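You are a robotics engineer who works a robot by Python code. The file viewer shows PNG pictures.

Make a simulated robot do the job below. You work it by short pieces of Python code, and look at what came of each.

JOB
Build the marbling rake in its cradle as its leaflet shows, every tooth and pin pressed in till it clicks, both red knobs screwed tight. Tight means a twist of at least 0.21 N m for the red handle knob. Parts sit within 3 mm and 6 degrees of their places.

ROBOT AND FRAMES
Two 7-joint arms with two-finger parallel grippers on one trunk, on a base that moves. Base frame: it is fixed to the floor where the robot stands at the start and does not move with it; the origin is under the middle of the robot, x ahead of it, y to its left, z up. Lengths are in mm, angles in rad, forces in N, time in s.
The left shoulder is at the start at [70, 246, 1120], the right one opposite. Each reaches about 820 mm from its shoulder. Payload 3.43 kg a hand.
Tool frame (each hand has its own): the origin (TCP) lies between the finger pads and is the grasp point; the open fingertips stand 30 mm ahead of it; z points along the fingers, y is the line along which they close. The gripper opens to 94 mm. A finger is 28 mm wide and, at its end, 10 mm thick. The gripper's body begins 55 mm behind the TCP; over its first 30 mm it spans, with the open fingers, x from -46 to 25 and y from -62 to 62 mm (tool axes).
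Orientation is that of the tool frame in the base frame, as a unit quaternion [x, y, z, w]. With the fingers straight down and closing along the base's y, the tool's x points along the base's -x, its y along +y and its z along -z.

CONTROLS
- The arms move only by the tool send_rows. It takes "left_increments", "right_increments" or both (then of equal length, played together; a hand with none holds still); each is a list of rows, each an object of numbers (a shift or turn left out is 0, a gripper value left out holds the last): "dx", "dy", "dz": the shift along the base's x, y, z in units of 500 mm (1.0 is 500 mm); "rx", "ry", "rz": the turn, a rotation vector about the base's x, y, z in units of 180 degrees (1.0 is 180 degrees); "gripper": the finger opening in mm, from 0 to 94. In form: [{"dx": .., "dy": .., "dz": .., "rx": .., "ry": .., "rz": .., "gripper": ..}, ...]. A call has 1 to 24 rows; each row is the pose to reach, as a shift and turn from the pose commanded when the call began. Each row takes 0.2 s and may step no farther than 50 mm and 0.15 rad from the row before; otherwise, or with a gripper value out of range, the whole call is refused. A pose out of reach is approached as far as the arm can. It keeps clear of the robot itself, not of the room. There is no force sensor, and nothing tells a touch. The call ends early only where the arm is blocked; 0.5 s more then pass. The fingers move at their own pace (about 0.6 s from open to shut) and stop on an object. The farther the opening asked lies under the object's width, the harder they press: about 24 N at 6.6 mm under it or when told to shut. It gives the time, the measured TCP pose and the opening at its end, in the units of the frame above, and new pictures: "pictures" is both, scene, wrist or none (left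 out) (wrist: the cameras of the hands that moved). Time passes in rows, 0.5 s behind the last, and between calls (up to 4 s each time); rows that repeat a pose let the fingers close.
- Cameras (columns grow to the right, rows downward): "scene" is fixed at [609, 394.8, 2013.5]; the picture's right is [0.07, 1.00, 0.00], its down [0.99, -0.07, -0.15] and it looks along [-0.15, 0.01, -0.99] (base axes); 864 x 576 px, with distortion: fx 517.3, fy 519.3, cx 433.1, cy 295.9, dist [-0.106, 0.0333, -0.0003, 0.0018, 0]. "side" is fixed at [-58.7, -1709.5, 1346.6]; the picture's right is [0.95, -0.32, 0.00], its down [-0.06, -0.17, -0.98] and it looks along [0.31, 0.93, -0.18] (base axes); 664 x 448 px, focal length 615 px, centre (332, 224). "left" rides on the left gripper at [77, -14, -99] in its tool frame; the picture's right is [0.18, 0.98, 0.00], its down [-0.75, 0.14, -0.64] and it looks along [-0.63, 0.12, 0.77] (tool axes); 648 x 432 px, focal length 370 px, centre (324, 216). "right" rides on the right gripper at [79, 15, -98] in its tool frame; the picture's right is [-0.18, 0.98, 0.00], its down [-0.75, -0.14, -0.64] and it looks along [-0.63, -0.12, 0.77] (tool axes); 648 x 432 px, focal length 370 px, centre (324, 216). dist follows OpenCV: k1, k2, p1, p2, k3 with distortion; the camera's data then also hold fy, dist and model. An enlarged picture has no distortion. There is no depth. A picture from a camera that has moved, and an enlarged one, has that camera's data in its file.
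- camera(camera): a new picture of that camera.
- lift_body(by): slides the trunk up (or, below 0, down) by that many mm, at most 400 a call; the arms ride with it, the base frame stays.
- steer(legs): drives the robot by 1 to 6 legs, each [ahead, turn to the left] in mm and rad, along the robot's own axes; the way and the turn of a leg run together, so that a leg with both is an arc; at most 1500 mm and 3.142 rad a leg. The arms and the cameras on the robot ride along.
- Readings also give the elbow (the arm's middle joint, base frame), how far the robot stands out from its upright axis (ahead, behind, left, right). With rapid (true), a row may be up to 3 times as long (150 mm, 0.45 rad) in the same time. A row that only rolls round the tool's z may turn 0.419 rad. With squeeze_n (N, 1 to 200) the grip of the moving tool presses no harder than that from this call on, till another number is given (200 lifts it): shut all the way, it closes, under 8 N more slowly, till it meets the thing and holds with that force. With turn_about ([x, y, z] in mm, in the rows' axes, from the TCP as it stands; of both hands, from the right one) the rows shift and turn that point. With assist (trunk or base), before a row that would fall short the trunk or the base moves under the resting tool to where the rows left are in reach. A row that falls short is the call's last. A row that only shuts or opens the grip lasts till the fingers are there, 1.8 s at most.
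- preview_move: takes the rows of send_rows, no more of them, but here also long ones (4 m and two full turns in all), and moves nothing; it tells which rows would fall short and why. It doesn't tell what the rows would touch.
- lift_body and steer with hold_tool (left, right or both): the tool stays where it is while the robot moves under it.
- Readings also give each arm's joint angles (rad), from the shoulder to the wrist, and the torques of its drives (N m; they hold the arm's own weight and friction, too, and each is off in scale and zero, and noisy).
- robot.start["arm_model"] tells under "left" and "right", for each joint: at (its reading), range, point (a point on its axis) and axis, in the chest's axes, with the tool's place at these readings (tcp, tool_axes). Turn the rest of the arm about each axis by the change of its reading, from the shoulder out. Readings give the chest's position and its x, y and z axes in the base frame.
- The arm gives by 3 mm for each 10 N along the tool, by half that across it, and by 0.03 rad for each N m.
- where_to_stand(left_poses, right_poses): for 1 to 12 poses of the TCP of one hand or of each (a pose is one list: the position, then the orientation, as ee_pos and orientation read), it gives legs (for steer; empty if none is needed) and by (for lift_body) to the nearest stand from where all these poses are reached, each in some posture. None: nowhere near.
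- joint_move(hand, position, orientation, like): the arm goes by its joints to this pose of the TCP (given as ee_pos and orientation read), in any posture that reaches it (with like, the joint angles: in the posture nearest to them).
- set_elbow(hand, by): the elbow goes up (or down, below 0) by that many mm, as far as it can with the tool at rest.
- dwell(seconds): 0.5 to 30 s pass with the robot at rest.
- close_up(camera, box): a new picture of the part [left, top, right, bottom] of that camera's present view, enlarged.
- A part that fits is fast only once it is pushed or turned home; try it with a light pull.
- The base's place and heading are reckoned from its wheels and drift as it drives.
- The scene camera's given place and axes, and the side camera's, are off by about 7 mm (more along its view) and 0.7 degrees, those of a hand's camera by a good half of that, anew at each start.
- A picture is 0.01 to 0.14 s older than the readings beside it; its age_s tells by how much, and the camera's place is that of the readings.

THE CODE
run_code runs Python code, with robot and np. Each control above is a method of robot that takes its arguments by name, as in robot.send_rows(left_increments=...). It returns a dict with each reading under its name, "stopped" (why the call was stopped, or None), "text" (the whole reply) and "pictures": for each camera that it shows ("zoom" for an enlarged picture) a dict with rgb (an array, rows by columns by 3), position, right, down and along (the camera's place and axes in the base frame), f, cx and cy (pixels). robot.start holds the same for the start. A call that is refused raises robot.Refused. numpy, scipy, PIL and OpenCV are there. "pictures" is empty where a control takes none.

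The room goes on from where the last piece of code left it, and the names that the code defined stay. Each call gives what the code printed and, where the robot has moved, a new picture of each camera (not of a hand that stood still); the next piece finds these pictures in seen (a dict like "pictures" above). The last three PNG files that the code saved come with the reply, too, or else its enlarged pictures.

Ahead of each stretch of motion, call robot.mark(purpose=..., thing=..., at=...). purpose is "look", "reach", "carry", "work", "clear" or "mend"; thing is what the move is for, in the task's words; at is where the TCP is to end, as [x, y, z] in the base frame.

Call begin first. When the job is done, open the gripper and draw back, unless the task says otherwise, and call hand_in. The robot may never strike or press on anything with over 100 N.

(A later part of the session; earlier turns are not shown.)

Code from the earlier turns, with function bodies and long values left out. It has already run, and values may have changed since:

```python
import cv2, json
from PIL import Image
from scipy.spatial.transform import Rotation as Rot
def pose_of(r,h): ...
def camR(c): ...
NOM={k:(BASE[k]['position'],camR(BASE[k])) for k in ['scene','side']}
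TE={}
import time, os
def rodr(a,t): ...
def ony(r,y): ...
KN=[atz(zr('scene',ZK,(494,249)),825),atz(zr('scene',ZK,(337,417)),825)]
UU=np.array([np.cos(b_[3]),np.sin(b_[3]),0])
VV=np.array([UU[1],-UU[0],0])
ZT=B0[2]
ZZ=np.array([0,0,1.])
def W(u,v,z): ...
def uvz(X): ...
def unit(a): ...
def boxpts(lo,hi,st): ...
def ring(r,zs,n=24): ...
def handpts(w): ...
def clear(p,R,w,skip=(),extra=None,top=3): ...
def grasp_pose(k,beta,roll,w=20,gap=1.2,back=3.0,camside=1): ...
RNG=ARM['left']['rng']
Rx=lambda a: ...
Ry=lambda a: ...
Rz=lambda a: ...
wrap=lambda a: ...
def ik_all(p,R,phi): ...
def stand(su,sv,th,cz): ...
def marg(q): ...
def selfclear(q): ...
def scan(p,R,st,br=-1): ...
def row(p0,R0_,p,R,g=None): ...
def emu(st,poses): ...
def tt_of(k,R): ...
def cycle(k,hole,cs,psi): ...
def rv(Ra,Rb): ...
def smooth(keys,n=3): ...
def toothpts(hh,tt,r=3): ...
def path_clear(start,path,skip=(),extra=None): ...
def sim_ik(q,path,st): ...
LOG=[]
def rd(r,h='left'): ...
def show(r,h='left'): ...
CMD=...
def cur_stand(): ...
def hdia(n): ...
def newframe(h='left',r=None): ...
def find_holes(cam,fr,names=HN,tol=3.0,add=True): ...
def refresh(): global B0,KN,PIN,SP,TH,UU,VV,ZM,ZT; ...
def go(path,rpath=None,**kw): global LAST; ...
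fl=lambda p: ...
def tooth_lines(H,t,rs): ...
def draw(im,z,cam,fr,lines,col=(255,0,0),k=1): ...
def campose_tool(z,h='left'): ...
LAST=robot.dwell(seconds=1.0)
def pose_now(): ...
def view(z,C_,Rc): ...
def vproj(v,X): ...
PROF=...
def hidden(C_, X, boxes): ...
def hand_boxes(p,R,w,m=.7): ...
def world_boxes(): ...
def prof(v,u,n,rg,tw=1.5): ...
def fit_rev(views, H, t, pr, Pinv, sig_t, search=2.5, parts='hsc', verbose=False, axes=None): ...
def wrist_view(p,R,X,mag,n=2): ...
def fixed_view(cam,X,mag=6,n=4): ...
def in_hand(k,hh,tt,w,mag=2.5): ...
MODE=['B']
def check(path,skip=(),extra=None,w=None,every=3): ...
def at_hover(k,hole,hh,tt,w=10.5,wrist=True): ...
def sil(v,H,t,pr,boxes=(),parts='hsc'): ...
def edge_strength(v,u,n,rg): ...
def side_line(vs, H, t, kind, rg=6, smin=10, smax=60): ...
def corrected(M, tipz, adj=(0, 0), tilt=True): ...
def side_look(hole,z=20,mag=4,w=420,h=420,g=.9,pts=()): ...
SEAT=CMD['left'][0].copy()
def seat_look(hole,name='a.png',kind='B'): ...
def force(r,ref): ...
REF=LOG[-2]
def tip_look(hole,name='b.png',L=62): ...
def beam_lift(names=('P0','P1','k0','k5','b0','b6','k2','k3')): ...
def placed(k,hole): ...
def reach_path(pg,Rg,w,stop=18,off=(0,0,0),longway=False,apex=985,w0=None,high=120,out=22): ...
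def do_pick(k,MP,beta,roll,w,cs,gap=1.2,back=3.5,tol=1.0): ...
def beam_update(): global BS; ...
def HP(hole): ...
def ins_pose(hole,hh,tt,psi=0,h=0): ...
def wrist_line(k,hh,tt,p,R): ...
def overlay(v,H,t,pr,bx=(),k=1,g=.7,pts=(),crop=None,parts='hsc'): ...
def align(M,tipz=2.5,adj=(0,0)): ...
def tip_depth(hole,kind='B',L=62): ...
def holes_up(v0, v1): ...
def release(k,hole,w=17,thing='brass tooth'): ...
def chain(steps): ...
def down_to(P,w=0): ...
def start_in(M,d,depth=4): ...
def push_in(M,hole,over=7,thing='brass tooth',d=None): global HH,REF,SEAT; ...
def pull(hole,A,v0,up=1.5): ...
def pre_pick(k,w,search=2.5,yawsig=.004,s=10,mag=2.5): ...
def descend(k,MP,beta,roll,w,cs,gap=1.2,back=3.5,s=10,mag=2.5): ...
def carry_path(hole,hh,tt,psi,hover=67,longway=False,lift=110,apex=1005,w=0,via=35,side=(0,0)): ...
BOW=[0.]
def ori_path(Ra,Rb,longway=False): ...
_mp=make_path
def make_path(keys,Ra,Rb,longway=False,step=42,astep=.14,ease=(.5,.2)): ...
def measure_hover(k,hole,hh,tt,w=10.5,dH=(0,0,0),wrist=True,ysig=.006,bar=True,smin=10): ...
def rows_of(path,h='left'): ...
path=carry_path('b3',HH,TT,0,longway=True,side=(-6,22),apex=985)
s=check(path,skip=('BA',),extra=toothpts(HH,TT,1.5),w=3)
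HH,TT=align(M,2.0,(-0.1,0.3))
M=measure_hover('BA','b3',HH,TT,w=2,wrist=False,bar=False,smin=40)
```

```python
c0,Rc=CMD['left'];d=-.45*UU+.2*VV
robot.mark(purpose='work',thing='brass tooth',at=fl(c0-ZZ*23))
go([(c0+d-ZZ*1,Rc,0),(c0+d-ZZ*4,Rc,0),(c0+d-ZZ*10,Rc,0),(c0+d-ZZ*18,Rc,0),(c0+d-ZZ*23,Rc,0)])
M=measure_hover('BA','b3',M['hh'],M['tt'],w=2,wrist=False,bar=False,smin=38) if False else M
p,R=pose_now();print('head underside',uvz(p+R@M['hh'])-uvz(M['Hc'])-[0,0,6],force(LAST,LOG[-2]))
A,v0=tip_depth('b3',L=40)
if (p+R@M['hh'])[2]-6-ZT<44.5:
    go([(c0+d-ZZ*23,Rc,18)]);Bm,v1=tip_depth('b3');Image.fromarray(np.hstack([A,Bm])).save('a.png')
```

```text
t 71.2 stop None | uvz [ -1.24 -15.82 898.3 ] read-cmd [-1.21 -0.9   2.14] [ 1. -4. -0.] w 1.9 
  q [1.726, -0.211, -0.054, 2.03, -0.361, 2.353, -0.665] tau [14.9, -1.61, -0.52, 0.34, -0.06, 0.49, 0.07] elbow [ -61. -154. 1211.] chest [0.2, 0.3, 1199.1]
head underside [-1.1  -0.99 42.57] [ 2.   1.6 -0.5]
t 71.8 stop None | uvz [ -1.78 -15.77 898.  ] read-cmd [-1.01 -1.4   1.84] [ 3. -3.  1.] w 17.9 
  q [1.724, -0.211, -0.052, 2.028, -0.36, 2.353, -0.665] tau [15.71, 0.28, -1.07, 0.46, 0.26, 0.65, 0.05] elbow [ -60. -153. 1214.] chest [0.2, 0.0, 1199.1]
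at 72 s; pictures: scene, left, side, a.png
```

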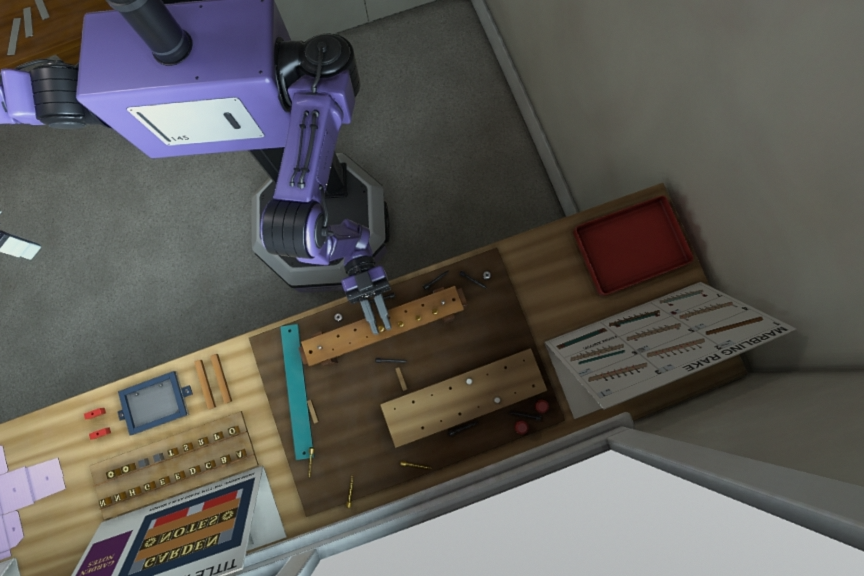

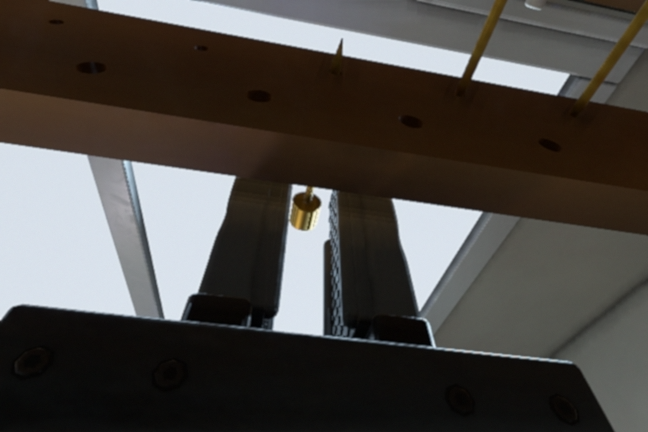

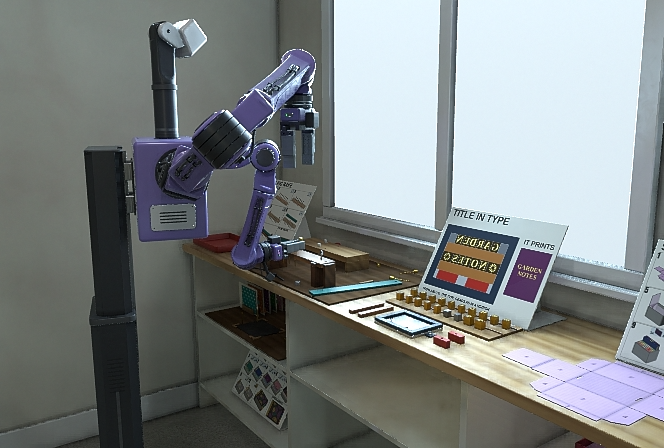

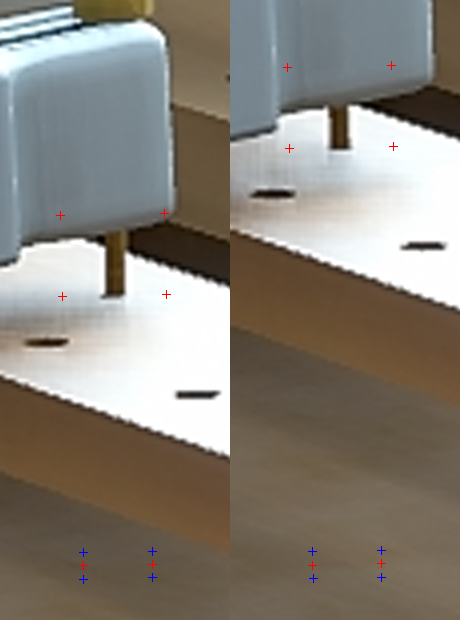

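```python
LAST=robot.dwell(seconds=0.5)
Hc=HP('b3');H=Hc+ZZ*48.5;p,R=pose_now();bx=hand_boxes(p,R,18)+world_boxes();MODE[0]='B'
vs=fixed_view('side',Hc+ZZ*20);vt=fixed_view('scene',H);vs['mode']='U';vt['mode']='U'
H3,t3,q3=fit_rev([(vs,bx),(vt,bx)],H,-ZZ,PROF['B'],np.diag([1/2,1/2,1/2]),np.array([.04,.04]),search=2.5)
print(uvz(H3)-uvz(Hc),t3@UU,t3@VV,q3,R.T@(H3-p))
Image.fromarray(np.hstack([overlay(vs,H3,t3,PROF['B'],bx,4,.9,(),(H3+30*t3,240,640)),overlay(vt,H3,t3,PROF['B'],bx,5,.8,[(Hc,(0,0,255))],(H3,460,640))])).save('a.png')
```

```text
[-1.59 -0.97 44.36] -0.0032758373909594607 -0.013509166869349363 (85, 0.68) [-17.86  -0.15  26.55]
at 72 s; pictures: scene, side, a.png
```

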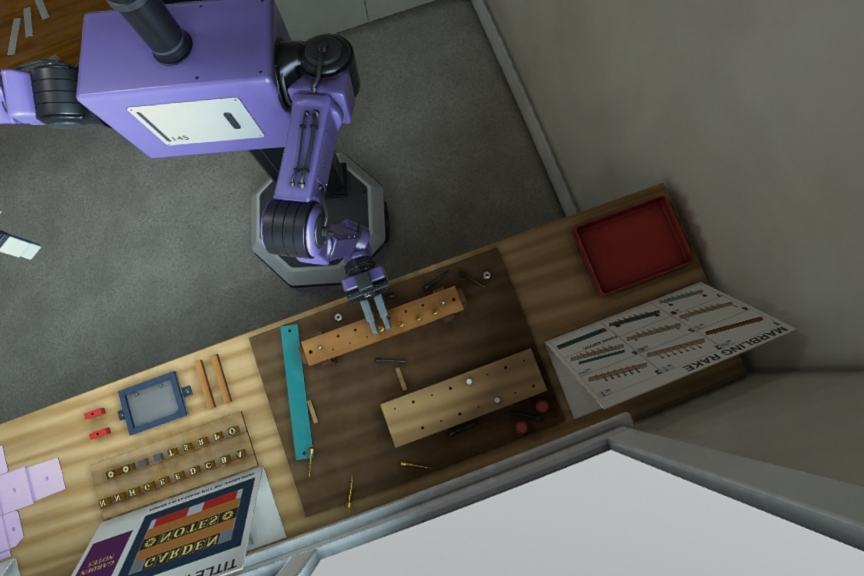

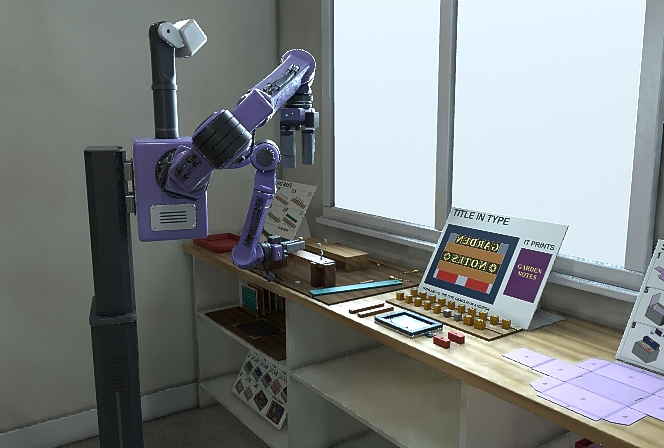

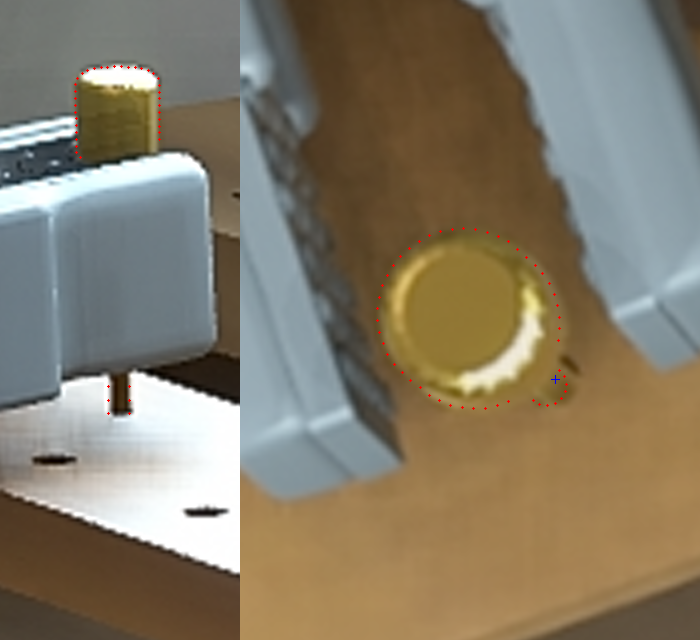

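```python
c0,Rc=CMD['left'];be=np.radians(84);hh=np.array([12.,0,25]);tt=np.array([np.sin(be),0,np.cos(be)])
pg,Rg=ins_pose('b3',hh,tt,0,H3[2]-6-ZT);pg=pg+(H3-Hc)*[1,1,0]*.6
pc=pg-(p-c0)*[1,1,0]+ZZ*0;Rn=Rot.from_rotvec(-rv(Rc,R)).as_matrix()@Rg
Rm=Rot.from_rotvec(rv(Rc,Rn)*.55).as_matrix()@Rc
robot.mark(purpose='reach',thing='brass tooth',at=fl(pc))
go([((c0*.45+pc*.55),Rm,18),(pc,Rn,18),(pc,Rn,18)])
p,R=pose_now();v=wrist_view(p,R,H3,2.5);v['mode']='U';bx=hand_boxes(p,R,18)+world_boxes()
H4,t4,q=fit_rev([(v,bx)],H3,t3,PROF['B'],np.array([UU/1.5,VV/.3,ZZ/3]),np.array([.03,.03]),search=3);h4=R.T@(H4-p);print(h4,q)
Image.fromarray(overlay(v,H4,t4,PROF['B'],bx)).save('a.png')
```

```text
t 73.6 stop None | uvz [ -1.67 -12.29 931.2 ] read-cmd [ 0.09 -1.26  1.23] [ 0. -1.  2.] w 17.9 
  q [1.962, -0.049, 0.035, 2.217, -0.377, 2.115, -0.649] tau [15.0, 0.44, -0.47, 0.0, 0.06, 0.69, 0.07] elbow [ -17. -144. 1285.] chest [0.5, -0.7, 1198.5]
[13.17  1.2  25.12] (61, 0.8)
at 74 s; pictures: scene, left, side, a.png
```

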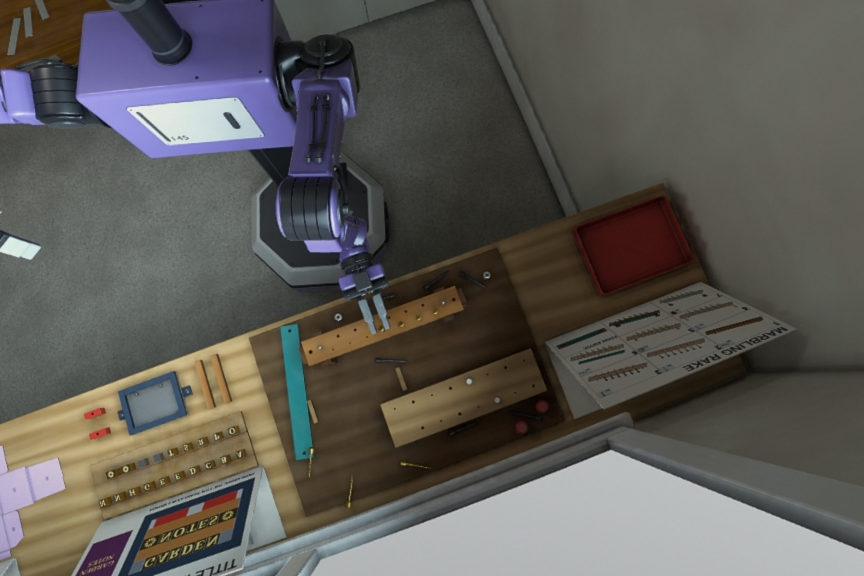

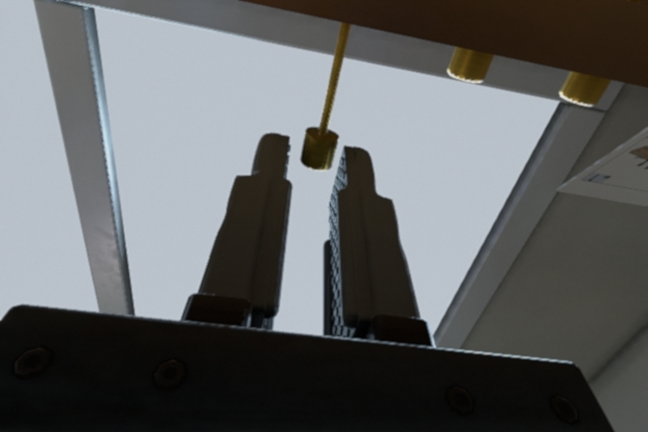

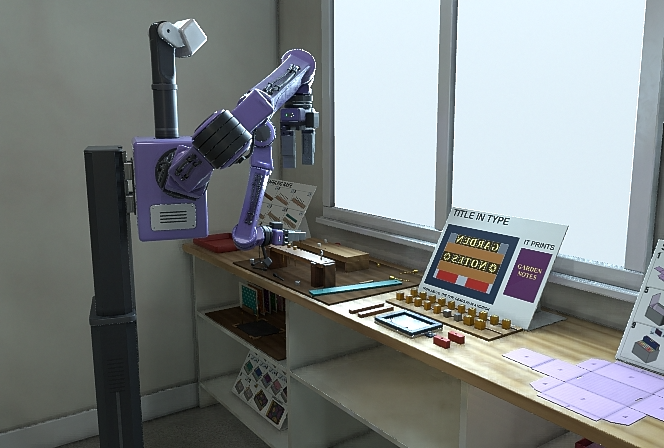

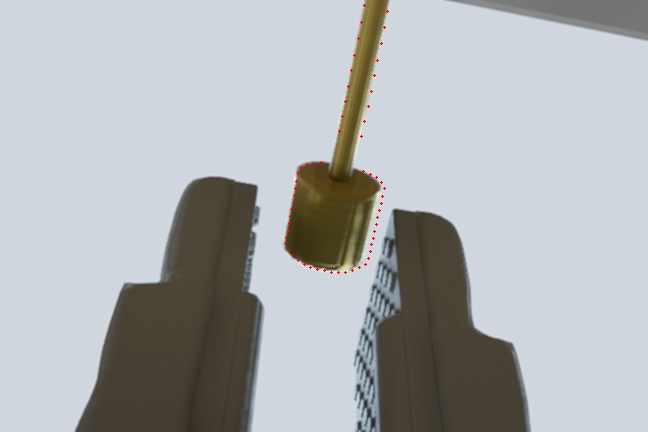

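```python
c0,Rc=CMD['left'];pc=c0+UU*1.3-ZZ*.7
go([(pc,Rc,18),(pc,Rc,0)])
M=measure_hover('BA','b3',np.array([12.6,0,25.1]),tt,wrist=False,ysig=.01);print(M['hh'])
assert abs(M['H'][2]-ZT-44)<3
def push_in(M,hole,over=7,thing='brass tooth',d=None):
    global REF,SEAT,HH
    REF=LAST;HH=M['hh'];c0,Rc=CMD['left'];h=M['H'][2]-6-ZT;tip=M['H']+68*M['t']
    dt=M['Hc']-tip;dt[2]=0;dh=M['Hc']-M['H'];dh[2]=0;dt*=.6;dh*=.8
    if d is not None: dt=d[0]*UU+d[1]*VV
    SEAT=c0+dh-ZZ*h;robot.mark(purpose='work',thing=thing,at=fl(SEAT))
    pre=[(c0+dt-ZZ*1,Rc,0),(c0+dt-ZZ*4,Rc,0),(c0+dt-ZZ*10,Rc,0)] if tip[2]>ZT-2 else [(c0+dh*.3-ZZ*6,Rc,0)]
    mids=[(c0+(dt+dh)/2-ZZ*20,Rc,0)]+([(c0+dh-ZZ*36,Rc,0)] if h>52 else [])
    go(pre+mids+[(c0+dh-ZZ*(h-9),Rc,0),(SEAT,Rc,0),(SEAT-ZZ*over*.6,Rc,0),(SEAT-ZZ*over,Rc,0),(SEAT-ZZ*over,Rc,0)])
    p,R=pose_now();print('F',force(LAST,REF),'head underside by readings',uvz(p+R@M['hh'])-uvz(M['Hc'])-[0,0,6])
    return tip_depth(hole)
A,v0=push_in(M,'b3');pull('b3',A,v0,1.0)
```

```text
t 74.2 stop None | uvz [ -1.03 -13.04 931.7 ] read-cmd [-0.44 -2.11  2.43] [-1. -3. -2.] w 10.7 
  q [1.96, -0.051, 0.03, 2.22, -0.382, 2.122, -0.644] tau [14.78, 0.62, -1.08, 0.3, 0.19, 0.62, 0.05] elbow [ -13. -148. 1283.] chest [0.6, -0.9, 1198.6]
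bar shift [-0.63 -0.44  0.02] n 10 res 0.11
readings: tip-hole [ -0.63  -0.9  -22.79] pose-cmd [-0.42 -2.05  2.16] [-0.4 -1.8 -0.5]
side line 0.88 -0.018 0.7 | head-hole [-0.19 -1.06 44.18] tip-hole [ -0.22  -0.35 -23.82] tilt mrad [-0. 10.] vs readings [ 0.26 -0.14 -1.04] (66, 0.63)
[13.64  0.26 25.06]
t 75.8 stop None | uvz [  0.77 -12.08 888.6 ] read-cmd [-0.81 -0.49  4.51] [  4. -14.   4.] w 10.8 
  q [1.791, -0.08, 0.005, 2.075, -0.384, 2.166, -0.637] tau [7.4, -0.45, 0.23, 1.91, -0.1, -1.59, 0.04] elbow [ -29. -140. 1234.] chest [-1.4, -1.8, 1200.1]
F [ 0.1 -0.4 15.4] head underside by readings [ 1.33  0.19 -4.66]
t 76.8 stop None | uvz [  0.88 -11.74 890.7 ] read-cmd [-0.51 -0.29 -1.39] [-1.  1.  4.] w 10.7 
  q [1.817, -0.068, 0.009, 2.1, -0.384, 2.142, -0.632] tau [17.64, -0.83, -0.95, 0.27, 0.2, 1.19, 0.01] elbow [ -23. -139. 1242.] chest [-0.2, -0.7, 1201.4]
F [ 0.9  2.  -5.6] bar rose {'b1': 3.05, 'b2': 2.49, 'k0': 3.38, 'k1': 2.86, 'P0': 3.84}
at 77 s; pictures: scene, left, side, a.png
```

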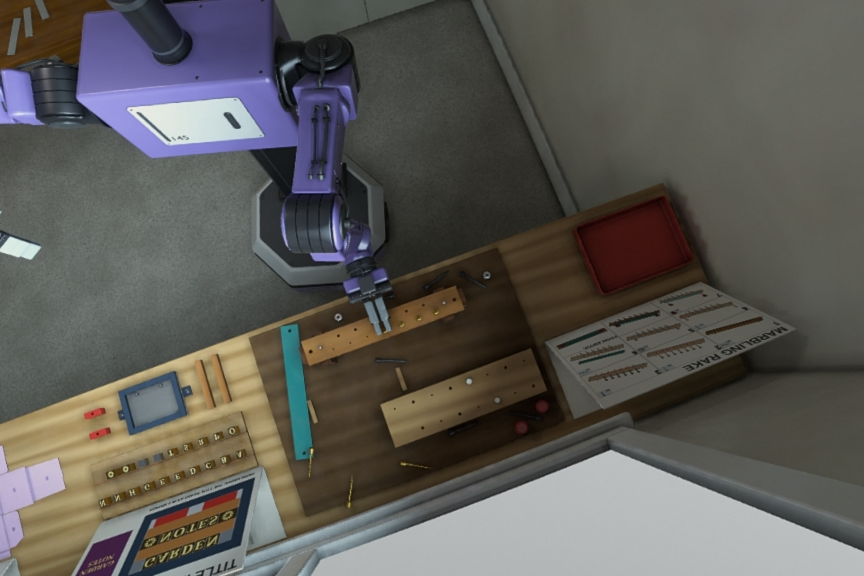

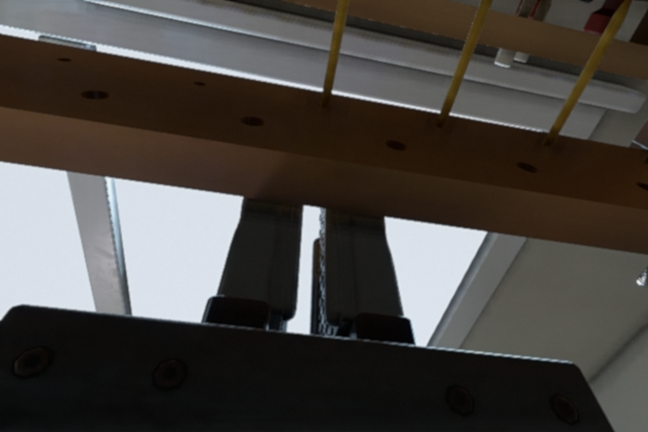

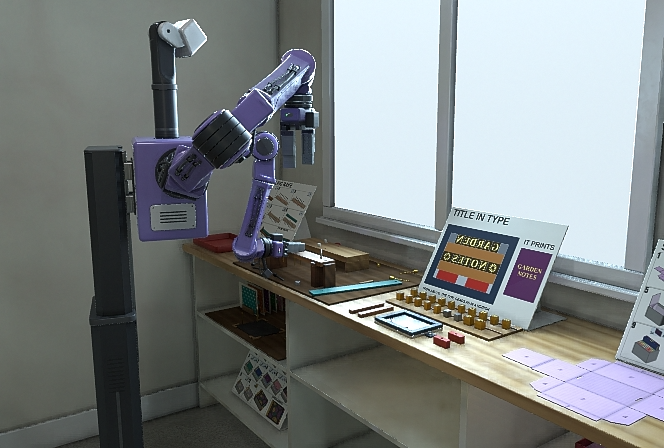

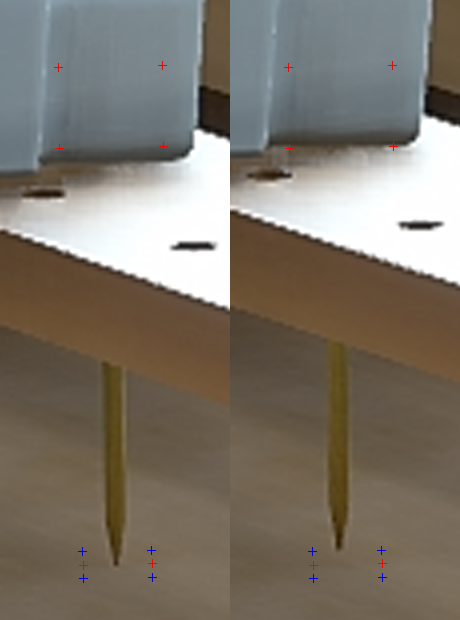

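```python
release('BA','b3')
def sim_path(q,pa,st):
    Q=sim_ik(q,pa,st);err=max(x[1] for x in Q);mg=np.min([np.minimum(x[0]-RNG[:,0],RNG[:,1]-x[0]) for x in Q],0);sc=min(selfclear(x[0]) for x in Q[::2]);ez=min(x[2][2] for x in Q)
    return Q[-1][0],err,mg,sc,ez
def with_cmd(c,f):
    keep=CMD['left'];CMD['left']=[c[0],c[1]]
    try: return f()
    finally: CMD['left']=keep
def options(k,hole,q,c,st,beta,roll,psis=(0,20),css=(-1,1),back=3.5,first=False,apex=995):
    out=[]
    for cs in css:
        G=grasp_pose(k,beta,roll,18,back=back,camside=cs);tt=tt_of(k,G[1])
        for lw in(False,True):
            if first: pa=make_path([(c[0],0,0,18),(G[0]+ZZ*150,1,1,18),(G[0],1,1,18)],c[1],G[1],lw)
            else: pa=with_cmd(c,lambda:reach_path(G[0],G[1],18,stop=0,longway=lw))
            if len(pa)>42: continue
            q1,e,mg,sc,ez=sim_path(q,pa,st)
            if e>1 or mg.min()<.03: continue
            for psi in psis:
                for lw2 in(False,True):
                    pb=with_cmd(G,lambda:carry_path(hole,G[2],tt,psi,hover=0,via=100,longway=lw2,apex=apex))
                    if len(pb)>42: continue
                    q2,e2,mg2,sc2,ez2=sim_path(q1,pb,st)
                    if e2>1 or mg2.min()<.03: continue
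                    out.append(dict(n=len(pa)+len(pb),cs=cs,lw=lw,lw2=lw2,psi=psi,mg=np.minimum(mg,mg2),sc=round(min(sc,sc2)),ez=round(min(ez,ez2)),q=q2,c=pb[-1],q1=q1))
    out.sort(key=lambda o:o['n'])
    for o in out[:5]: print(' ',k,hole,{a:b for a,b in o.items() if a not in('c','q1')})
    if not out: print(' ',k,hole,'none')
    return out
ST2=stand(140,-232,38,1200);c2,Rb2=ST2
park=np.array([430,300,1110.]);Rp=Rz(-.5)@np.diag([-1.,1,-1]);BOW[0]=0
p0,Ra=CMD['left'];pa=make_path([(p0,0,0,17),(p0+ZZ*25,0,0,17),(p0+ZZ*70,.08,.02,17),((p0+park)/2+[40,0,30],.6,.6,18),(park,1,1,18)],Ra,Rp);check(pa)
qp=sim_ik(LAST['left_joint angles'],pa,cur_stand())[-1][0];cp=(c2+Rb2@(park-[0,0,1200]),Rb2@Rp)
t0=time.time()
o=options('BG','b2',qp,cp,ST2,83.5,0,first=True)
for oo in [x for x in o if x['psi']==20][:2]:
    print('after',oo['cs']);o2=options('BE','b1',oo['q'],oo['c'],ST2,80,0)
print(time.time()-t0)
```

```text
t 77.8 stop None | uvz [  0.95 -11.62 890.5 ] read-cmd [-0.41 -0.19  1.41] [ 2. -3.  1.] w 16.7 
  q [1.81, -0.072, 0.01, 2.093, -0.38, 2.145, -0.635] tau [15.11, 0.43, -0.81, 0.25, 0.04, 0.61, 0.08] elbow [ -26. -140. 1239.] chest [-0.5, -0.8, 1201.6]
15 rows; clear: BA:2 BA:27 BA:52 BA:64 BA:73 BA:81 BA:90 BA:101 BA:114 BA:129 BA:148 BA:168 BC:184 BC:193 BC:198
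  sim err 0.0 min margin [0.06 0.07 2.29 0.1  1.81 0.74 1.8 ] end [ 2.91 -0.21 -0.27  2.05  0.62 -1.11 -0.61] [   1.07 -336.42 1472.69]
   every row is in reach
  BG b2 {'n': 48, 'cs': -1, 'lw': False, 'lw2': True, 'psi': 20, 'mg': array([0.11, 0.13, 2.08, 0.22, 1.5 , 0.49, 0.78]), 'sc': 19, 'ez': 1193, 'q': array([ 1.75, -0.23,  0.41,  2.02, -0.87, -2.37, -2.08])}
after -1
  BE b1 {'n': 52, 'cs': -1, 'lw': False, 'lw2': False, 'psi': 20, 'mg': array([0.86, 0.18, 1.44, 0.3 , 1.59, 0.48, 0.67]), 'sc': 56, 'ez': 1140, 'q': array([ 1.77, -0.2 ,  0.49,  1.94, -0.91, -2.36, -2.22])}
  BE b1 {'n': 54, 'cs': -1, 'lw': False, 'lw2': False, 'psi': 0, 'mg': array([0.83, 0.17, 1.44, 0.14, 1.25, 0.47, 0.52]), 'sc': 55, 'ez': 1140, 'q': array([ 1.78, -0.22,  0.4 ,  2.14, -1.21, -2.39, -2.13])}
5.179136753082275
at 78 s; pictures: scene, left, side
```

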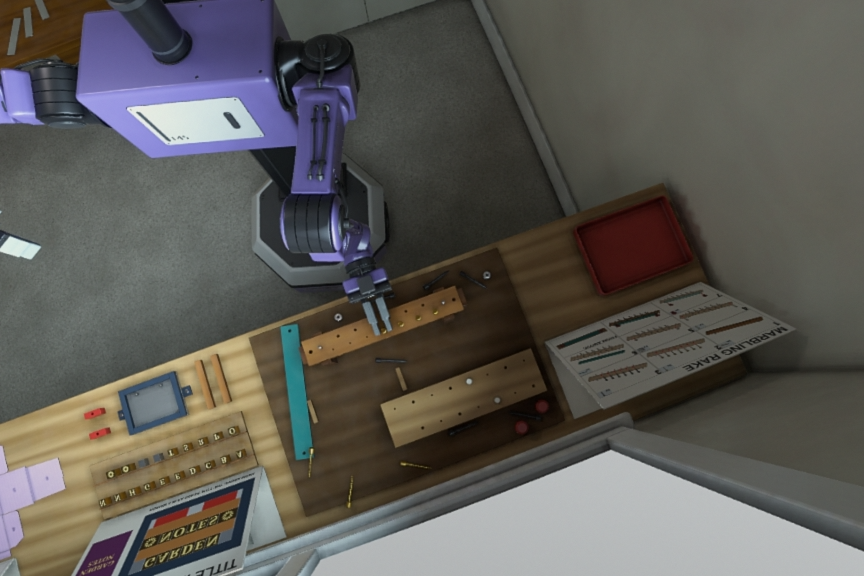

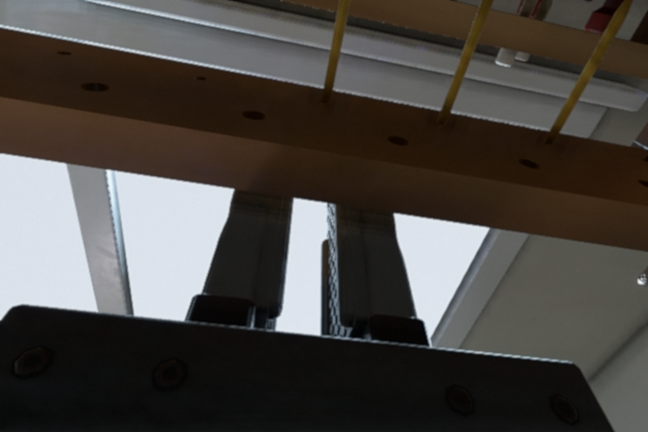

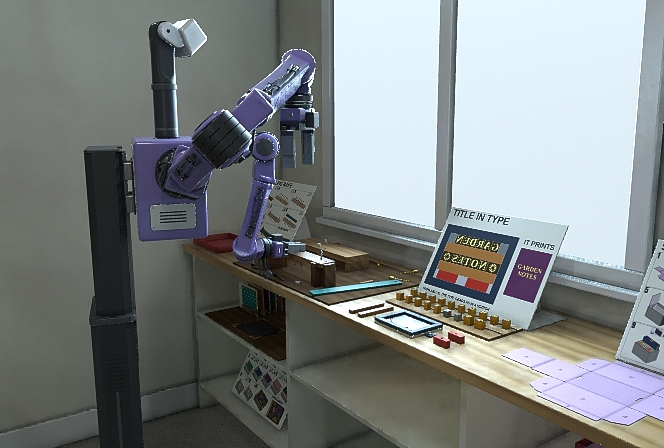

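```python
import io,contextlib
for be in(115,120,125):
    for cs in(-1,1):
        p,R,hh=grasp_pose('BF',be,0,18,gap=1.0,back=5,camside=cs);print('BF',be,cs,hh,clear(p,R,18,skip=('BF','mat','table'),top=2))
for be in(86,92,98,104,110):
  for cs in(1,-1):
    print('KF',be,cs,[(ro,round(grasp_pose('KF',be,ro,17,gap=.6,back=5,camside=cs)[2][2],1),clear(*grasp_pose('KF',be,ro,17,gap=.6,back=5,camside=cs)[:2],17,skip=('KF','mat','table','knob0','knobstem0'),top=1)[0]) for ro in(-9,-6,-3,0)])
for cs in(1,-1):
    print('KE',cs,[(ro,round(grasp_pose('KE',85,ro,16,gap=.3,camside=cs)[2][2],1),clear(*grasp_pose('KE',85,ro,16,gap=.3,camside=cs)[:2],16,skip=('KE','mat','table'),top=2)) for ro in(8,10,12,14)])
```

```text
BF 115 -1 [10.95 -0.   25.82] [(-4.6, 'sill'), (15.4, 'frame')]
BF 115 1 [-10.95   0.    25.82] [(-11.1, 'frame'), (-6.8, 'glass')]
BF 120 -1 [10.59 -0.   26.1 ] [(2.6, 'sill'), (23.7, 'frame')]
BF 120 1 [-10.59   0.    26.1 ] [(-4.6, 'frame'), (2.6, 'sill')]
BF 125 -1 [10.27 -0.   26.41] [(9.8, 'sill'), (30.9, 'wall')]
BF 125 1 [-10.27   0.    26.41] [(5.1, 'frame'), (9.8, 'sill')]
KF 86 1 [(-9, np.float64(27.4), (-23.7, 'frame')), (-6, np.float64(26.5), (-17.8, 'frame')), (-3, np.float64(25.7), (-14.2, 'sill')), (0, np.float64(24.8), (-17.2, 'leaf'))]
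KF 86 -1 [(-9, np.float64(27.4), (-17.4, 'glass')), (-6, np.float64(26.5), (-16.0, 'sill')), (-3, np.float64(25.7), (-14.2, 'sill')), (0, np.float64(24.8), (-14.6, 'sill'))]
KF 92 1 [(-9, np.float64(27.1), (-16.5, 'frame')), (-6, np.float64(26.2), (-14.7, 'sill')), (-3, np.float64(25.3), (-15.9, 'sill')), (0, np.float64(24.4), (-15.4, 'leaf'))]
KF 92 -1 [(-9, np.float64(27.1), (-15.9, 'sill')), (-6, np.float64(26.2), (-14.7, 'sill')), (-3, np.float64(25.3), (-15.9, 'sill')), (0, np.float64(24.4), (-13.6, 'sill'))]
KF 98 1 [(-9, np.float64(27.2), (-15.4, 'sill')), (-6, np.float64(26.3), (-15.2, 'sill')), (-3, np.float64(25.5), (-12.7, 'sill')), (0, np.float64(24.6), (-9.2, 'sill'))]
KF 98 -1 [(-9, np.float64(27.2), (-15.4, 'sill')), (-6, np.float64(26.3), (-15.2, 'sill')), (-3, np.float64(25.5), (-12.7, 'sill')), (0, np.float64(24.6), (-9.2, 'sill'))]
KF 104 1 [(-9, np.float64(27.4), (-15.5, 'sill')), (-6, np.float64(26.5), (-11.6, 'sill')), (-3, np.float64(25.7), (-8.1, 'sill')), (0, np.float64(24.8), (-4.2, 'sill'))]
KF 104 -1 [(-9, np.float64(27.4), (-15.5, 'sill')), (-6, np.float64(26.5), (-11.6, 'sill')), (-3, np.float64(25.7), (-8.1, 'sill')), (0, np.float64(24.8), (-4.2, 'sill'))]
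KF 110 1 [(-9, np.float64(27.5), (-10.5, 'sill')), (-6, np.float64(26.7), (-7.0, 'sill')), (-3, np.float64(25.9), (-3.1, 'sill')), (0, np.float64(25.1), (0.9, 'sill'))]
KF 110 -1 [(-9, np.float64(27.5), (-10.5, 'sill')), (-6, np.float64(26.7), (-7.0, 'sill')), (-3, np.float64(25.9), (-3.1, 'sill')), (0, np.float64(25.1), (0.9, 'sill'))]
KE 1 [(8, np.float64(27.1), [(-0.4, 'rack'), (16.8, 'sill')]), (10, np.float64(27.7), [(0.2, 'rack'), (12.9, 'sill')]), (12, np.float64(28.2), [(1.5, 'rack'), (6.3, 'glass')]), (14, np.float64(28.8), [(-1.2, 'glass'), (2.1, 'rack')])]
KE -1 [(8, np.float64(27.1), [(-0.4, 'rack'), (16.8, 'sill')]), (10, np.float64(27.7), [(0.2, 'rack'), (12.6, 'glass')]), (12, np.float64(28.2), [(1.5, 'rack'), (5.2, 'glass')]), (14, np.float64(28.8), [(-2.4, 'glass'), (2.1, 'rack')])]
at 78 s; pictures: none, as the robot has not moved
```

```python
for be in(92,98,102,106):
  for cs in(1,-1):
    print('KF',be,cs,[(ro,float(round(grasp_pose('KF',be,ro,17,gap=.6,back=5,camside=cs)[2][2],1)),clear(*grasp_pose('KF',be,ro,17,gap=.6,back=5,camside=cs)[:2],17,skip=('KF','mat','table','knob0','knobstem0'),top=1)[0]) for ro in(3,6,9)])
TE0={k:[a.copy() for a in v] for k,v in TE.items()}
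tF=unit(TE['BF'][1]-TE['BF'][0]);TE['BF']=[W(-150,235,793.5),W(-150,235,793.5)+68*tF]
seq=[('BG','b2',83.5,0,(-1,1)),('BE','b1',80,0,(-1,1)),('BF','b0',83.5,0,(-1,1)),('KE','k0',85,10,(-1,1)),('KF','k1',100,6,(1,)),('KD','k2',85,4,(-1,1)),('KA','k3',85,3,(-1,1)),('KB','k4',85,-3,(-1,1)),('KC','k5',85,0,(-1,1))]
def try_stand(s):
    st=stand(*s);c2,Rb2=st;q=qp;c=(c2+Rb2@(park-[0,0,1200]),Rb2@Rp);print('STAND',s,uvz(c2))
    for i,(k,h,be,ro,css) in enumerate(seq):
        with contextlib.redirect_stdout(io.StringIO()): o=options(k,h,q,c,st,be,ro,psis=(5,22),css=css,first=(i==0))
        if not o: print('  ',k,'none');continue
        o.sort(key=lambda x:x['n']-60*min(x['mg'].min(),.25)-.3*min(x['sc'],50));b=o[0];q=b['q'];c=b['c']
        print('  ',k,len(o),b['n'],b['cs'],b['lw'],b['lw2'],b['psi'],b['mg'],b['sc'],b['ez'],b['q'])
for s in[(140,-232,38,1230),(190,-205,50,1220),(110,-255,28,1180)]: try_stand(s)
TE['BF']=TE0['BF']
```

```text
KF 92 1 [(3, 25.3, (-21.2, 'leaf')), (6, 26.2, (-25.1, 'leaf')), (9, 27.1, (-28.9, 'leaf'))]
KF 92 -1 [(3, 25.3, (-10.2, 'sill')), (6, 26.2, (-6.3, 'sill')), (9, 27.1, (-2.2, 'sill'))]
KF 98 1 [(3, 25.5, (-11.2, 'leaf')), (6, 26.3, (-15.2, 'leaf')), (9, 27.2, (-19.2, 'leaf'))]
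KF 98 -1 [(3, 25.5, (-5.2, 'sill')), (6, 26.3, (-1.1, 'sill')), (9, 27.2, (3.2, 'sill'))]
KF 102 1 [(3, 25.6, (-2.0, 'leaf')), (6, 26.4, (-6.1, 'leaf')), (9, 27.3, (-10.3, 'leaf'))]
KF 102 -1 [(3, 25.6, (-1.8, 'sill')), (6, 26.4, (2.4, 'sill')), (9, 27.3, (6.7, 'sill'))]
KF 106 1 [(3, 25.7, (1.6, 'sill')), (6, 26.6, (3.3, 'leaf')), (9, 27.4, (-1.0, 'leaf'))]
KF 106 -1 [(3, 25.7, (1.6, 'sill')), (6, 26.6, (5.8, 'sill')), (9, 27.4, (10.2, 'sill'))]
STAND (140, -232, 38, 1230) [ -10.89 -438.6  1229.9 ]
   BG 1 47 -1 False True 22 [0.11 0.11 2.11 0.3  1.49 0.48 0.83] 21 1189 [ 1.64 -0.23  0.38  1.9  -0.88 -2.38 -2.08]
   BE 2 52 -1 False False 22 [0.95 0.17 1.41 0.37 1.55 0.48 0.7 ] 59 1143 [ 1.66 -0.21  0.46  1.83 -0.92 -2.37 -2.21]
   BF 2 44 1 False False 5 [0.9  0.09 1.43 0.34 1.21 0.41 0.62] 51 1155 [ 1.63 -0.28  0.42  1.86 -1.09 -2.46  0.95]
   KE 4 61 -1 False True 22 [0.8  0.06 1.74 0.22 1.1  0.33 0.87] 46 1186 [ 1.59 -0.34  0.46  1.71 -0.71 -2.53 -2.09]
   KF none
   KD 1 72 -1 True True 22 [0.76 0.07 1.86 0.14 1.51 0.33 0.92] 48 1212 [ 1.6  -0.28  0.38  1.94 -0.76 -2.45 -1.94]
   KA none
   KB none
   KC none
STAND (190, -205, 50, 1220) [  85.36 -438.45 1219.9 ]
   BG 1 48 -1 False True 22 [0.11 0.17 2.13 0.41 1.73 0.54 0.71] 29 1195 [ 1.69 -0.19  0.4   1.8  -0.76 -2.32 -2.21]
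   BE none
   BF 2 44 1 False False 5 [0.79 0.1  1.53 0.46 1.39 0.51 0.69] 48 1154 [ 1.68 -0.24  0.43  1.74 -1.02 -2.35  0.8 ]
   KE 4 61 -1 False True 22 [0.74 0.11 1.82 0.31 1.27 0.37 0.75] 51 1198 [ 1.62 -0.29  0.46  1.56 -0.62 -2.49 -2.23]
   KF none
   KD 2 72 -1 True True 22 [0.67 0.11 1.91 0.26 1.66 0.37 0.78] 53 1217 [ 1.66 -0.23  0.41  1.84 -0.66 -2.39 -2.07]
   KA none
   KB none
   KC none
STAND (110, -255, 28, 1180) [ -74.48 -432.25 1179.9 ]
   BG 1 48 -1 False True 22 [0.1  0.1  2.02 0.15 1.44 0.45 0.76] 21 1176 [ 1.82 -0.26  0.43  2.12 -0.92 -2.41 -2.05]
   BE 2 52 -1 False False 22 [0.8  0.15 1.39 0.21 1.58 0.44 0.62] 50 1132 [ 1.84 -0.24  0.52  2.05 -0.95 -2.39 -2.19]
   BF 2 44 1 False False 5 [0.78 0.07 1.38 0.19 1.23 0.36 0.66] 43 1133 [ 1.81 -0.31  0.48  2.08 -1.11 -2.5   1.  ]
   KE none
   KF none
   KD none
   KA none
   KB none
   KC none
at 78 s; pictures: none, as the robot has not moved
```

```python
def emu2(st,paths,pre):
    c,Rb=st;c1,Rb1=cur_stand();per=(24-len(pre))//len(paths);al=list(pre)
    for pa in paths: al+=[(c1+Rb.T@(pa[int(round(i))][0]-c),Rb.T@pa[int(round(i))][1],None) for i in np.linspace(0,len(pa)-1,per+1)[1:]]
    try: return robot.preview_move(left_increments=rows_of(al))['text'][:260]
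    except robot.Refused as e: return 'REF '+str(e)
park=np.array([450,280,1080.]);Rp=Rz(-.6)@np.diag([-1.,1,-1])
p0,Ra=CMD['left'];pa0=make_path([(p0,0,0,17),(p0+ZZ*25,0,0,17),(p0+ZZ*70,.08,.02,17),((p0+park)/2+[40,0,30],.6,.6,18),(park,1,1,18)],Ra,Rp)
pre=[pa0[int(round(i))] for i in np.linspace(0,len(pa0)-1,5)[1:]];qp=sim_ik(LAST['left_joint angles'],pa0,cur_stand())[-1][0];print(qp)
for s in[(140,-232,38,1200),(150,-250,33,1200)]:
    st=stand(*s);c2,Rb2=st;c=(c2+Rb2@(park-[0,0,1200]),Rb2@Rp)
    for k,be in[('BG',83.5),('BE',80)]:
      G=grasp_pose(k,be,0,18,camside=-1);tt=tt_of(k,G[1]);p1=make_path([(c[0],0,0,18),(G[0]+ZZ*150,1,1,18),(G[0],1,1,18)],c[1],G[1]);q1=sim_path(qp,p1,st);print(s,k,q1[:2])
      for hole,psi,lw in[('b2',10,False),('b2',10,True),('b0',0,True),('b0',0,False)]:
        p2=with_cmd(G,lambda:carry_path(hole,G[2],tt,psi,hover=0,via=100,longway=lw,apex=990));r=sim_path(q1[0],p2,st)
        print('  ',hole,psi,lw,len(p2),round(r[1]),r[2],r[0],emu2(st,[p1,p2],pre))
```

```text
[ 2.82 -0.17 -0.19  2.    0.57 -1.02 -0.65]
(140, -232, 38, 1200) BG (array([ 1.65,  0.26, -0.04,  0.75,  0.26, -1.05, -1.4 ]), np.float64(3.870060929375017e-13))
   b2 10 False 26 366 [0.   0.   1.8  0.01 1.52 1.25 0.  ] [ 1.98 -0.4   0.26  2.22 -1.21 -1.61  3.  ] left hand would fall short: row 18, 21, 22, 23, 24 (row 18: the arm would meet the robot's body; short by 23.0 mm and 0.209 rad; another posture of the arm reaches the last pose; with assist the robot looks for a place from which the rows are in reach)
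   b2 10 True 37 0 [0.42 0.   2.1  0.11 1.21 0.45 0.86] [ 1.74 -0.25  0.36  2.11 -0.99 -2.41 -2.01] left hand would fall short: row 19, 22, 23, 24 (row 19: the arm would meet the robot's body; short by 18.0 mm and 0.262 rad; another posture of the arm reaches the last pose; with assist the robot looks for a place from which the rows are in reach)
   b0 0 True 38 310 [0.   0.   2.04 0.17 1.34 0.4  0.  ] [ 1.74 -0.27  0.43  2.   -1.14 -2.46 -2.17] left hand would fall short: row 19, 22, 23, 24 (row 19: the arm would meet the robot's body; short by 20.0 mm and 0.314 rad; another posture of the arm reaches the last pose; with assist the robot looks for a place from which the rows are in reach)
   b0 0 False 25 66 [0.42 0.   2.06 0.2  1.83 0.47 1.6 ] [ 1.76 -0.31  0.41  2.    0.18  2.4  -0.87] left hand would fall short: row 18, 21 (row 18: the arm would meet the robot's body; short by 25.0 mm and 0.209 rad; another posture of the arm reaches the last pose; with assist the robot looks for a place from which the rows are in reach)
(140, -232, 38, 1200) BE (array([ 1.54,  0.09,  0.5 ,  0.59, -0.22, -1.27, -2.37]), np.float64(3.91782093918093e-13))
   b2 10 False 27 0 [0.57 0.13 2.04 0.14 1.46 0.53 0.54] [ 1.78 -0.21  0.39  2.15 -1.08 -2.33 -2.08] left hand would fall short: row 21, 22, 23, 24 (row 21: joint 1, 7 at its end (1 is at the shoulder); short by 18.0 mm and 3.019 rad; another posture of the arm reaches the last pose; with assist the robot looks for a place from which the rows are in reach)
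   b2 10 True 35 260 [0.42 0.   2.05 0.11 1.49 1.28 0.  ] [ 2.01 -0.4   0.28  2.24 -1.25 -1.58  3.  ] left hand would fall short: row 18, 22, 23, 24 (row 18: the arm would meet the robot's body; short by 27.0 mm and 0.419 rad; another posture of the arm reaches the last pose; with assist the robot looks for a place from which the rows are in reach)
   b0 0 True 34 231 [0.43 0.   2.04 0.24 1.37 1.11 0.  ] [ 2.   -0.4   0.33  2.1  -1.31 -1.75  3.  ] left hand would fall short: row 22, 23, 24 (row 22: joint 7 at its end (1 is at the shoulder); short by 4.0 mm and 0.052 rad; another posture of the arm reaches the last pose; with assist the robot looks for a place from which the rows are in reach)
   b0 0 False 28 0 [0.6  0.13 2.   0.25 1.34 0.48 0.5 ] [ 1.77 -0.22  0.46  2.04 -1.22 -2.38 -2.25] every row is in reach
(150, -250, 33, 1200) BG (array([ 1.49,  0.18,  0.03,  0.44,  0.29, -1.24, -1.34]), np.float64(7.672967916533089e-13))
   b2 10 False 26 381 [0.   0.   1.81 0.08 1.56 1.17 0.  ] [ 1.97 -0.4   0.28  2.17 -1.25 -1.7   3.  ] left hand would fall short: row 18, 21, 22, 23, 24 (row 18: the arm would meet the robot's body; short by 27.0 mm and 0.244 rad; another posture of the arm reaches the last pose; with assist the robot looks for a place from which the rows are in reach)
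   b2 10 True 37 0 [0.45 0.08 2.07 0.16 1.22 0.42 0.8 ] [ 1.75 -0.26  0.39  2.08 -1.05 -2.44 -2.06] left hand would fall short: row 19, 22, 23, 24 (row 19: the arm would meet the robot's body; short by 20.0 mm and 0.297 rad; another posture of the arm reaches the last pose; with assist the robot looks for a place from which the rows are in reach)
   b0 0 True 38 21 [0.46 0.   2.01 0.25 1.09 0.38 0.66] [ 1.73 -0.27  0.46  1.96 -1.21 -2.48 -2.23] left hand would fall short: row 19, 22, 23, 24 (row 19: the arm would meet the robot's body; short by 14.0 mm and 0.227 rad; another posture of the arm reaches the last pose; with assist the robot looks for a place from which the rows are in reach)
   b0 0 False 25 112 [0.42 0.   2.03 0.25 1.82 0.45 1.66] [ 1.75 -0.31  0.44  1.96  0.08  2.41 -0.96] left hand would fall short: row 18, 21 (row 18: the arm would meet the robot's body; short by 30.0 mm and 0.244 rad; another posture of the arm reaches the last pose; with assist the robot looks for a place from which the rows are in reach)
(150, -250, 33, 1200) BE (array([ 1.43, -0.06,  0.49,  0.33, -0.12, -1.4 , -2.4 ]), np.float64(44.44328183968862))
   b2 10 False 27 920 [0.83 0.   0.   0.   0.   0.   0.  ] [-0.3   0.36  2.4   2.12  2.41 -1.91  2.1 ] left hand would fall short: row 14 (row 14: the arm is stretched; short by 18.0 mm and 0.0 rad; another posture of the arm reaches the last pose; with assist the robot looks for a place from which the rows are in reach)
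   b2 10 True 35 252 [0.45 0.   2.06 0.16 1.46 1.2  0.  ] [ 2.01 -0.4   0.3   2.19 -1.29 -1.67  3.  ] left hand would fall short: row 14, 22, 23, 24 (row 14: the arm is stretched; short by 18.0 mm and 0.0 rad; another posture of the arm reaches the last pose; with assist the robot looks for a place from which the rows are in reach)
   b0 0 True 34 225 [0.47 0.   2.   0.29 1.34 1.02 0.  ] [ 1.97 -0.4   0.37  2.05 -1.35 -1.84  3.  ] left hand would fall short: row 14 (row 14: the arm is stretched; short by 18.0 mm and 0.0 rad; another posture of the arm reaches the last pose; with assist the robot looks for a place from which the rows are in reach)
   b0 0 False 28 2 [0.63 0.12 1.97 0.27 1.32 0.46 0.42] [ 1.76 -0.22  0.49  2.   -1.29 -2.4  -2.32] left hand would fall short: row 14 (row 14: the arm is stretched; short by 18.0 mm and 0.0 rad; another posture of the arm reaches the last pose; with assist the robot looks for a place from which the rows are in reach)
at 78 s; pictures: scene, side
```

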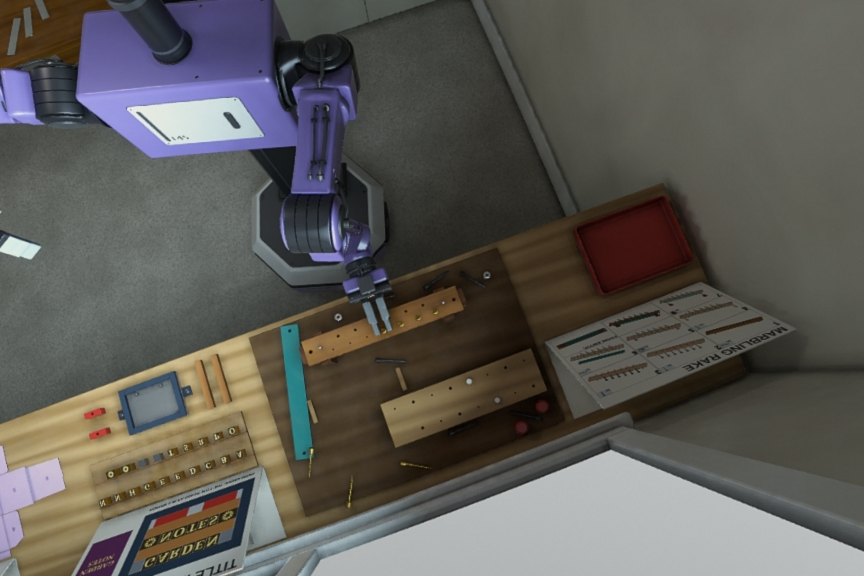

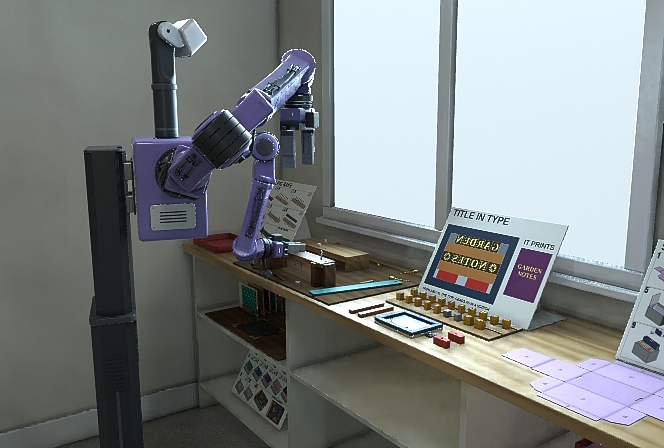

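```python
TERR=[np.zeros(3),np.eye(3)]  # true = t + R @ read
def rd(r,h='left'):
    p,R=pose_of(r,h);return TERR[0]+TERR[1]@p,TERR[1]@R
def campose_tool(z,h='left'):
    Rc=camR(z);R=Rc@NOM[h][1].T;p=z['position']-R@NOM[h][0];return TERR[0]+TERR[1]@p,TERR[1]@R
_rows=rows_of
def rows_of(path,h='left'):
    out=_rows(path,h)
    for o in out:
        d=TERR[1].T@[o['dx'],o['dy'],o['dz']];r=TERR[1].T@[o['rx'],o['ry'],o['rz']]
        o.update(dx=float(d[0]),dy=float(d[1]),dz=float(d[2]),rx=float(r[0]),ry=float(r[1]),rz=float(r[2]))
    return out
def cur_stand(): return TERR[0]+TERR[1]@np.array(LAST['chest position']),TERR[1]@np.array(LAST['chest axes']).T
fl=lambda p:[round(float(x),1) for x in TERR[1].T@(np.asarray(p)-TERR[0])]
def drive(legs):
    global LAST
    def flat():
        c,Rb=cur_stand();return c*[1,1,0],Rz(np.arctan2(Rb[1,0],Rb[0,0]))
    c,Rb=flat();rel={h:(Rb.T@(CMD[h][0]-c),Rb.T@CMD[h][1]) for h in CMD}
    LAST=robot.steer(legs=legs);LOG.append(LAST);c,Rb=flat()
    for h in CMD: CMD[h]=[c+Rb@rel[h][0],Rb@rel[h][1]]
    print(LAST['stopped'],LAST['robot x, y, heading']);show(LAST)
def goto_legs(su,sv,th,back=False):
    c,Rb=cur_stand();c2,Rb2=stand(su,sv,th,0);h0=np.arctan2(Rb[1,0],Rb[0,0]);h2=np.arctan2(Rb2[1,0],Rb2[0,0]);d=(c2-c)[:2];a=np.arctan2(d[1],d[0]);L=np.linalg.norm(d)
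    if back: a=wrap(a+np.pi);L=-L
    return [[0,float(wrap(a-h0))],[float(L),0],[0,float(wrap(h2-a))]]
legs=goto_legs(40,-236,33);print(legs,uvz(stand(40,-236,33,0)[0]))
park=np.array([470,380,1040.]);Rp=Rz(.3)@np.diag([-1.,1,-1])
p0,Ra=CMD['left'];pa0=make_path([(p0,0,0,17),(p0+ZZ*25,0,0,17),(p0+ZZ*70,.08,.02,17),((p0+park)/2+[40,0,40],.6,.6,30),(park,1,1,46)],Ra,Rp);s=check(pa0)
c,Rb=np.zeros(3),np.eye(3);cl=[]
for L,a in legs:
    for i in range(6):
        Rb=Rz(a/6)@Rb;c=c+Rb[:,0]*L/6;cl.append(clear(c+Rb@park,Rb@Rp,46,top=1)[0])
print(min(cl),uvz(c+Rb@park))
assert 'every row' in s and min(cl)[0]>40
robot.mark(purpose='reach',thing='red knob beside the far black tooth',at=fl(KN[0]))
go(pa0);drive(legs)
```

```text
[[0, 0.3777146243537217], [119.91954222356628, 0], [0, -0.6635507567782959]] [-128.33 -428.66   -0.1 ]
14 rows; clear: BA:2 BA:26 BA:50 BA:60 BC:68 BC:74 BC:81 BC:88 BB:94 stud1:100 stud1:100 stud1:101 stud1:104 stud1:107
  sim err 0.0 min margin [0.27 0.16 2.06 0.14 1.74 0.73 2.08] end [ 2.54 -0.16 -0.5   1.85  0.8  -1.02 -0.14] [  -5.69 -243.68 1425.24]
   every row is in reach
(106.4, 'stud1') [ -64.99  173.19 1040.  ]
t 81.4 stop None | uvz [  91.55   11.05 1039.1 ] read-cmd [-0.6 -0.1 -0.9] [-1.  6. -1.] w 45.6 
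  q [2.527, -0.194, -0.527, 1.854, 0.857, -1.049, -0.161] tau [16.16, -3.08, -3.39, -3.59, 0.05, -0.07, 0.07] elbow [ -13. -243. 1420.] chest [-0.4, -0.6, 1201.6]
None [109.4, 44.9, -0.293]
t 86.1 stop None | uvz [ -70.35  170.92 1040.6 ] read-cmd [-1.54  1.05  0.6 ] [ 0. -2.  2.] w 45.6 
  q [2.532, -0.195, -0.524, 1.861, 0.855, -1.04, -0.164] tau [16.71, -2.55, -3.63, -3.76, 0.01, -0.06, 0.06] elbow [-100. -105. 1420.] chest [109.4, 42.8, 1200.5]
at 86 s; pictures: scene, right, left, side
```

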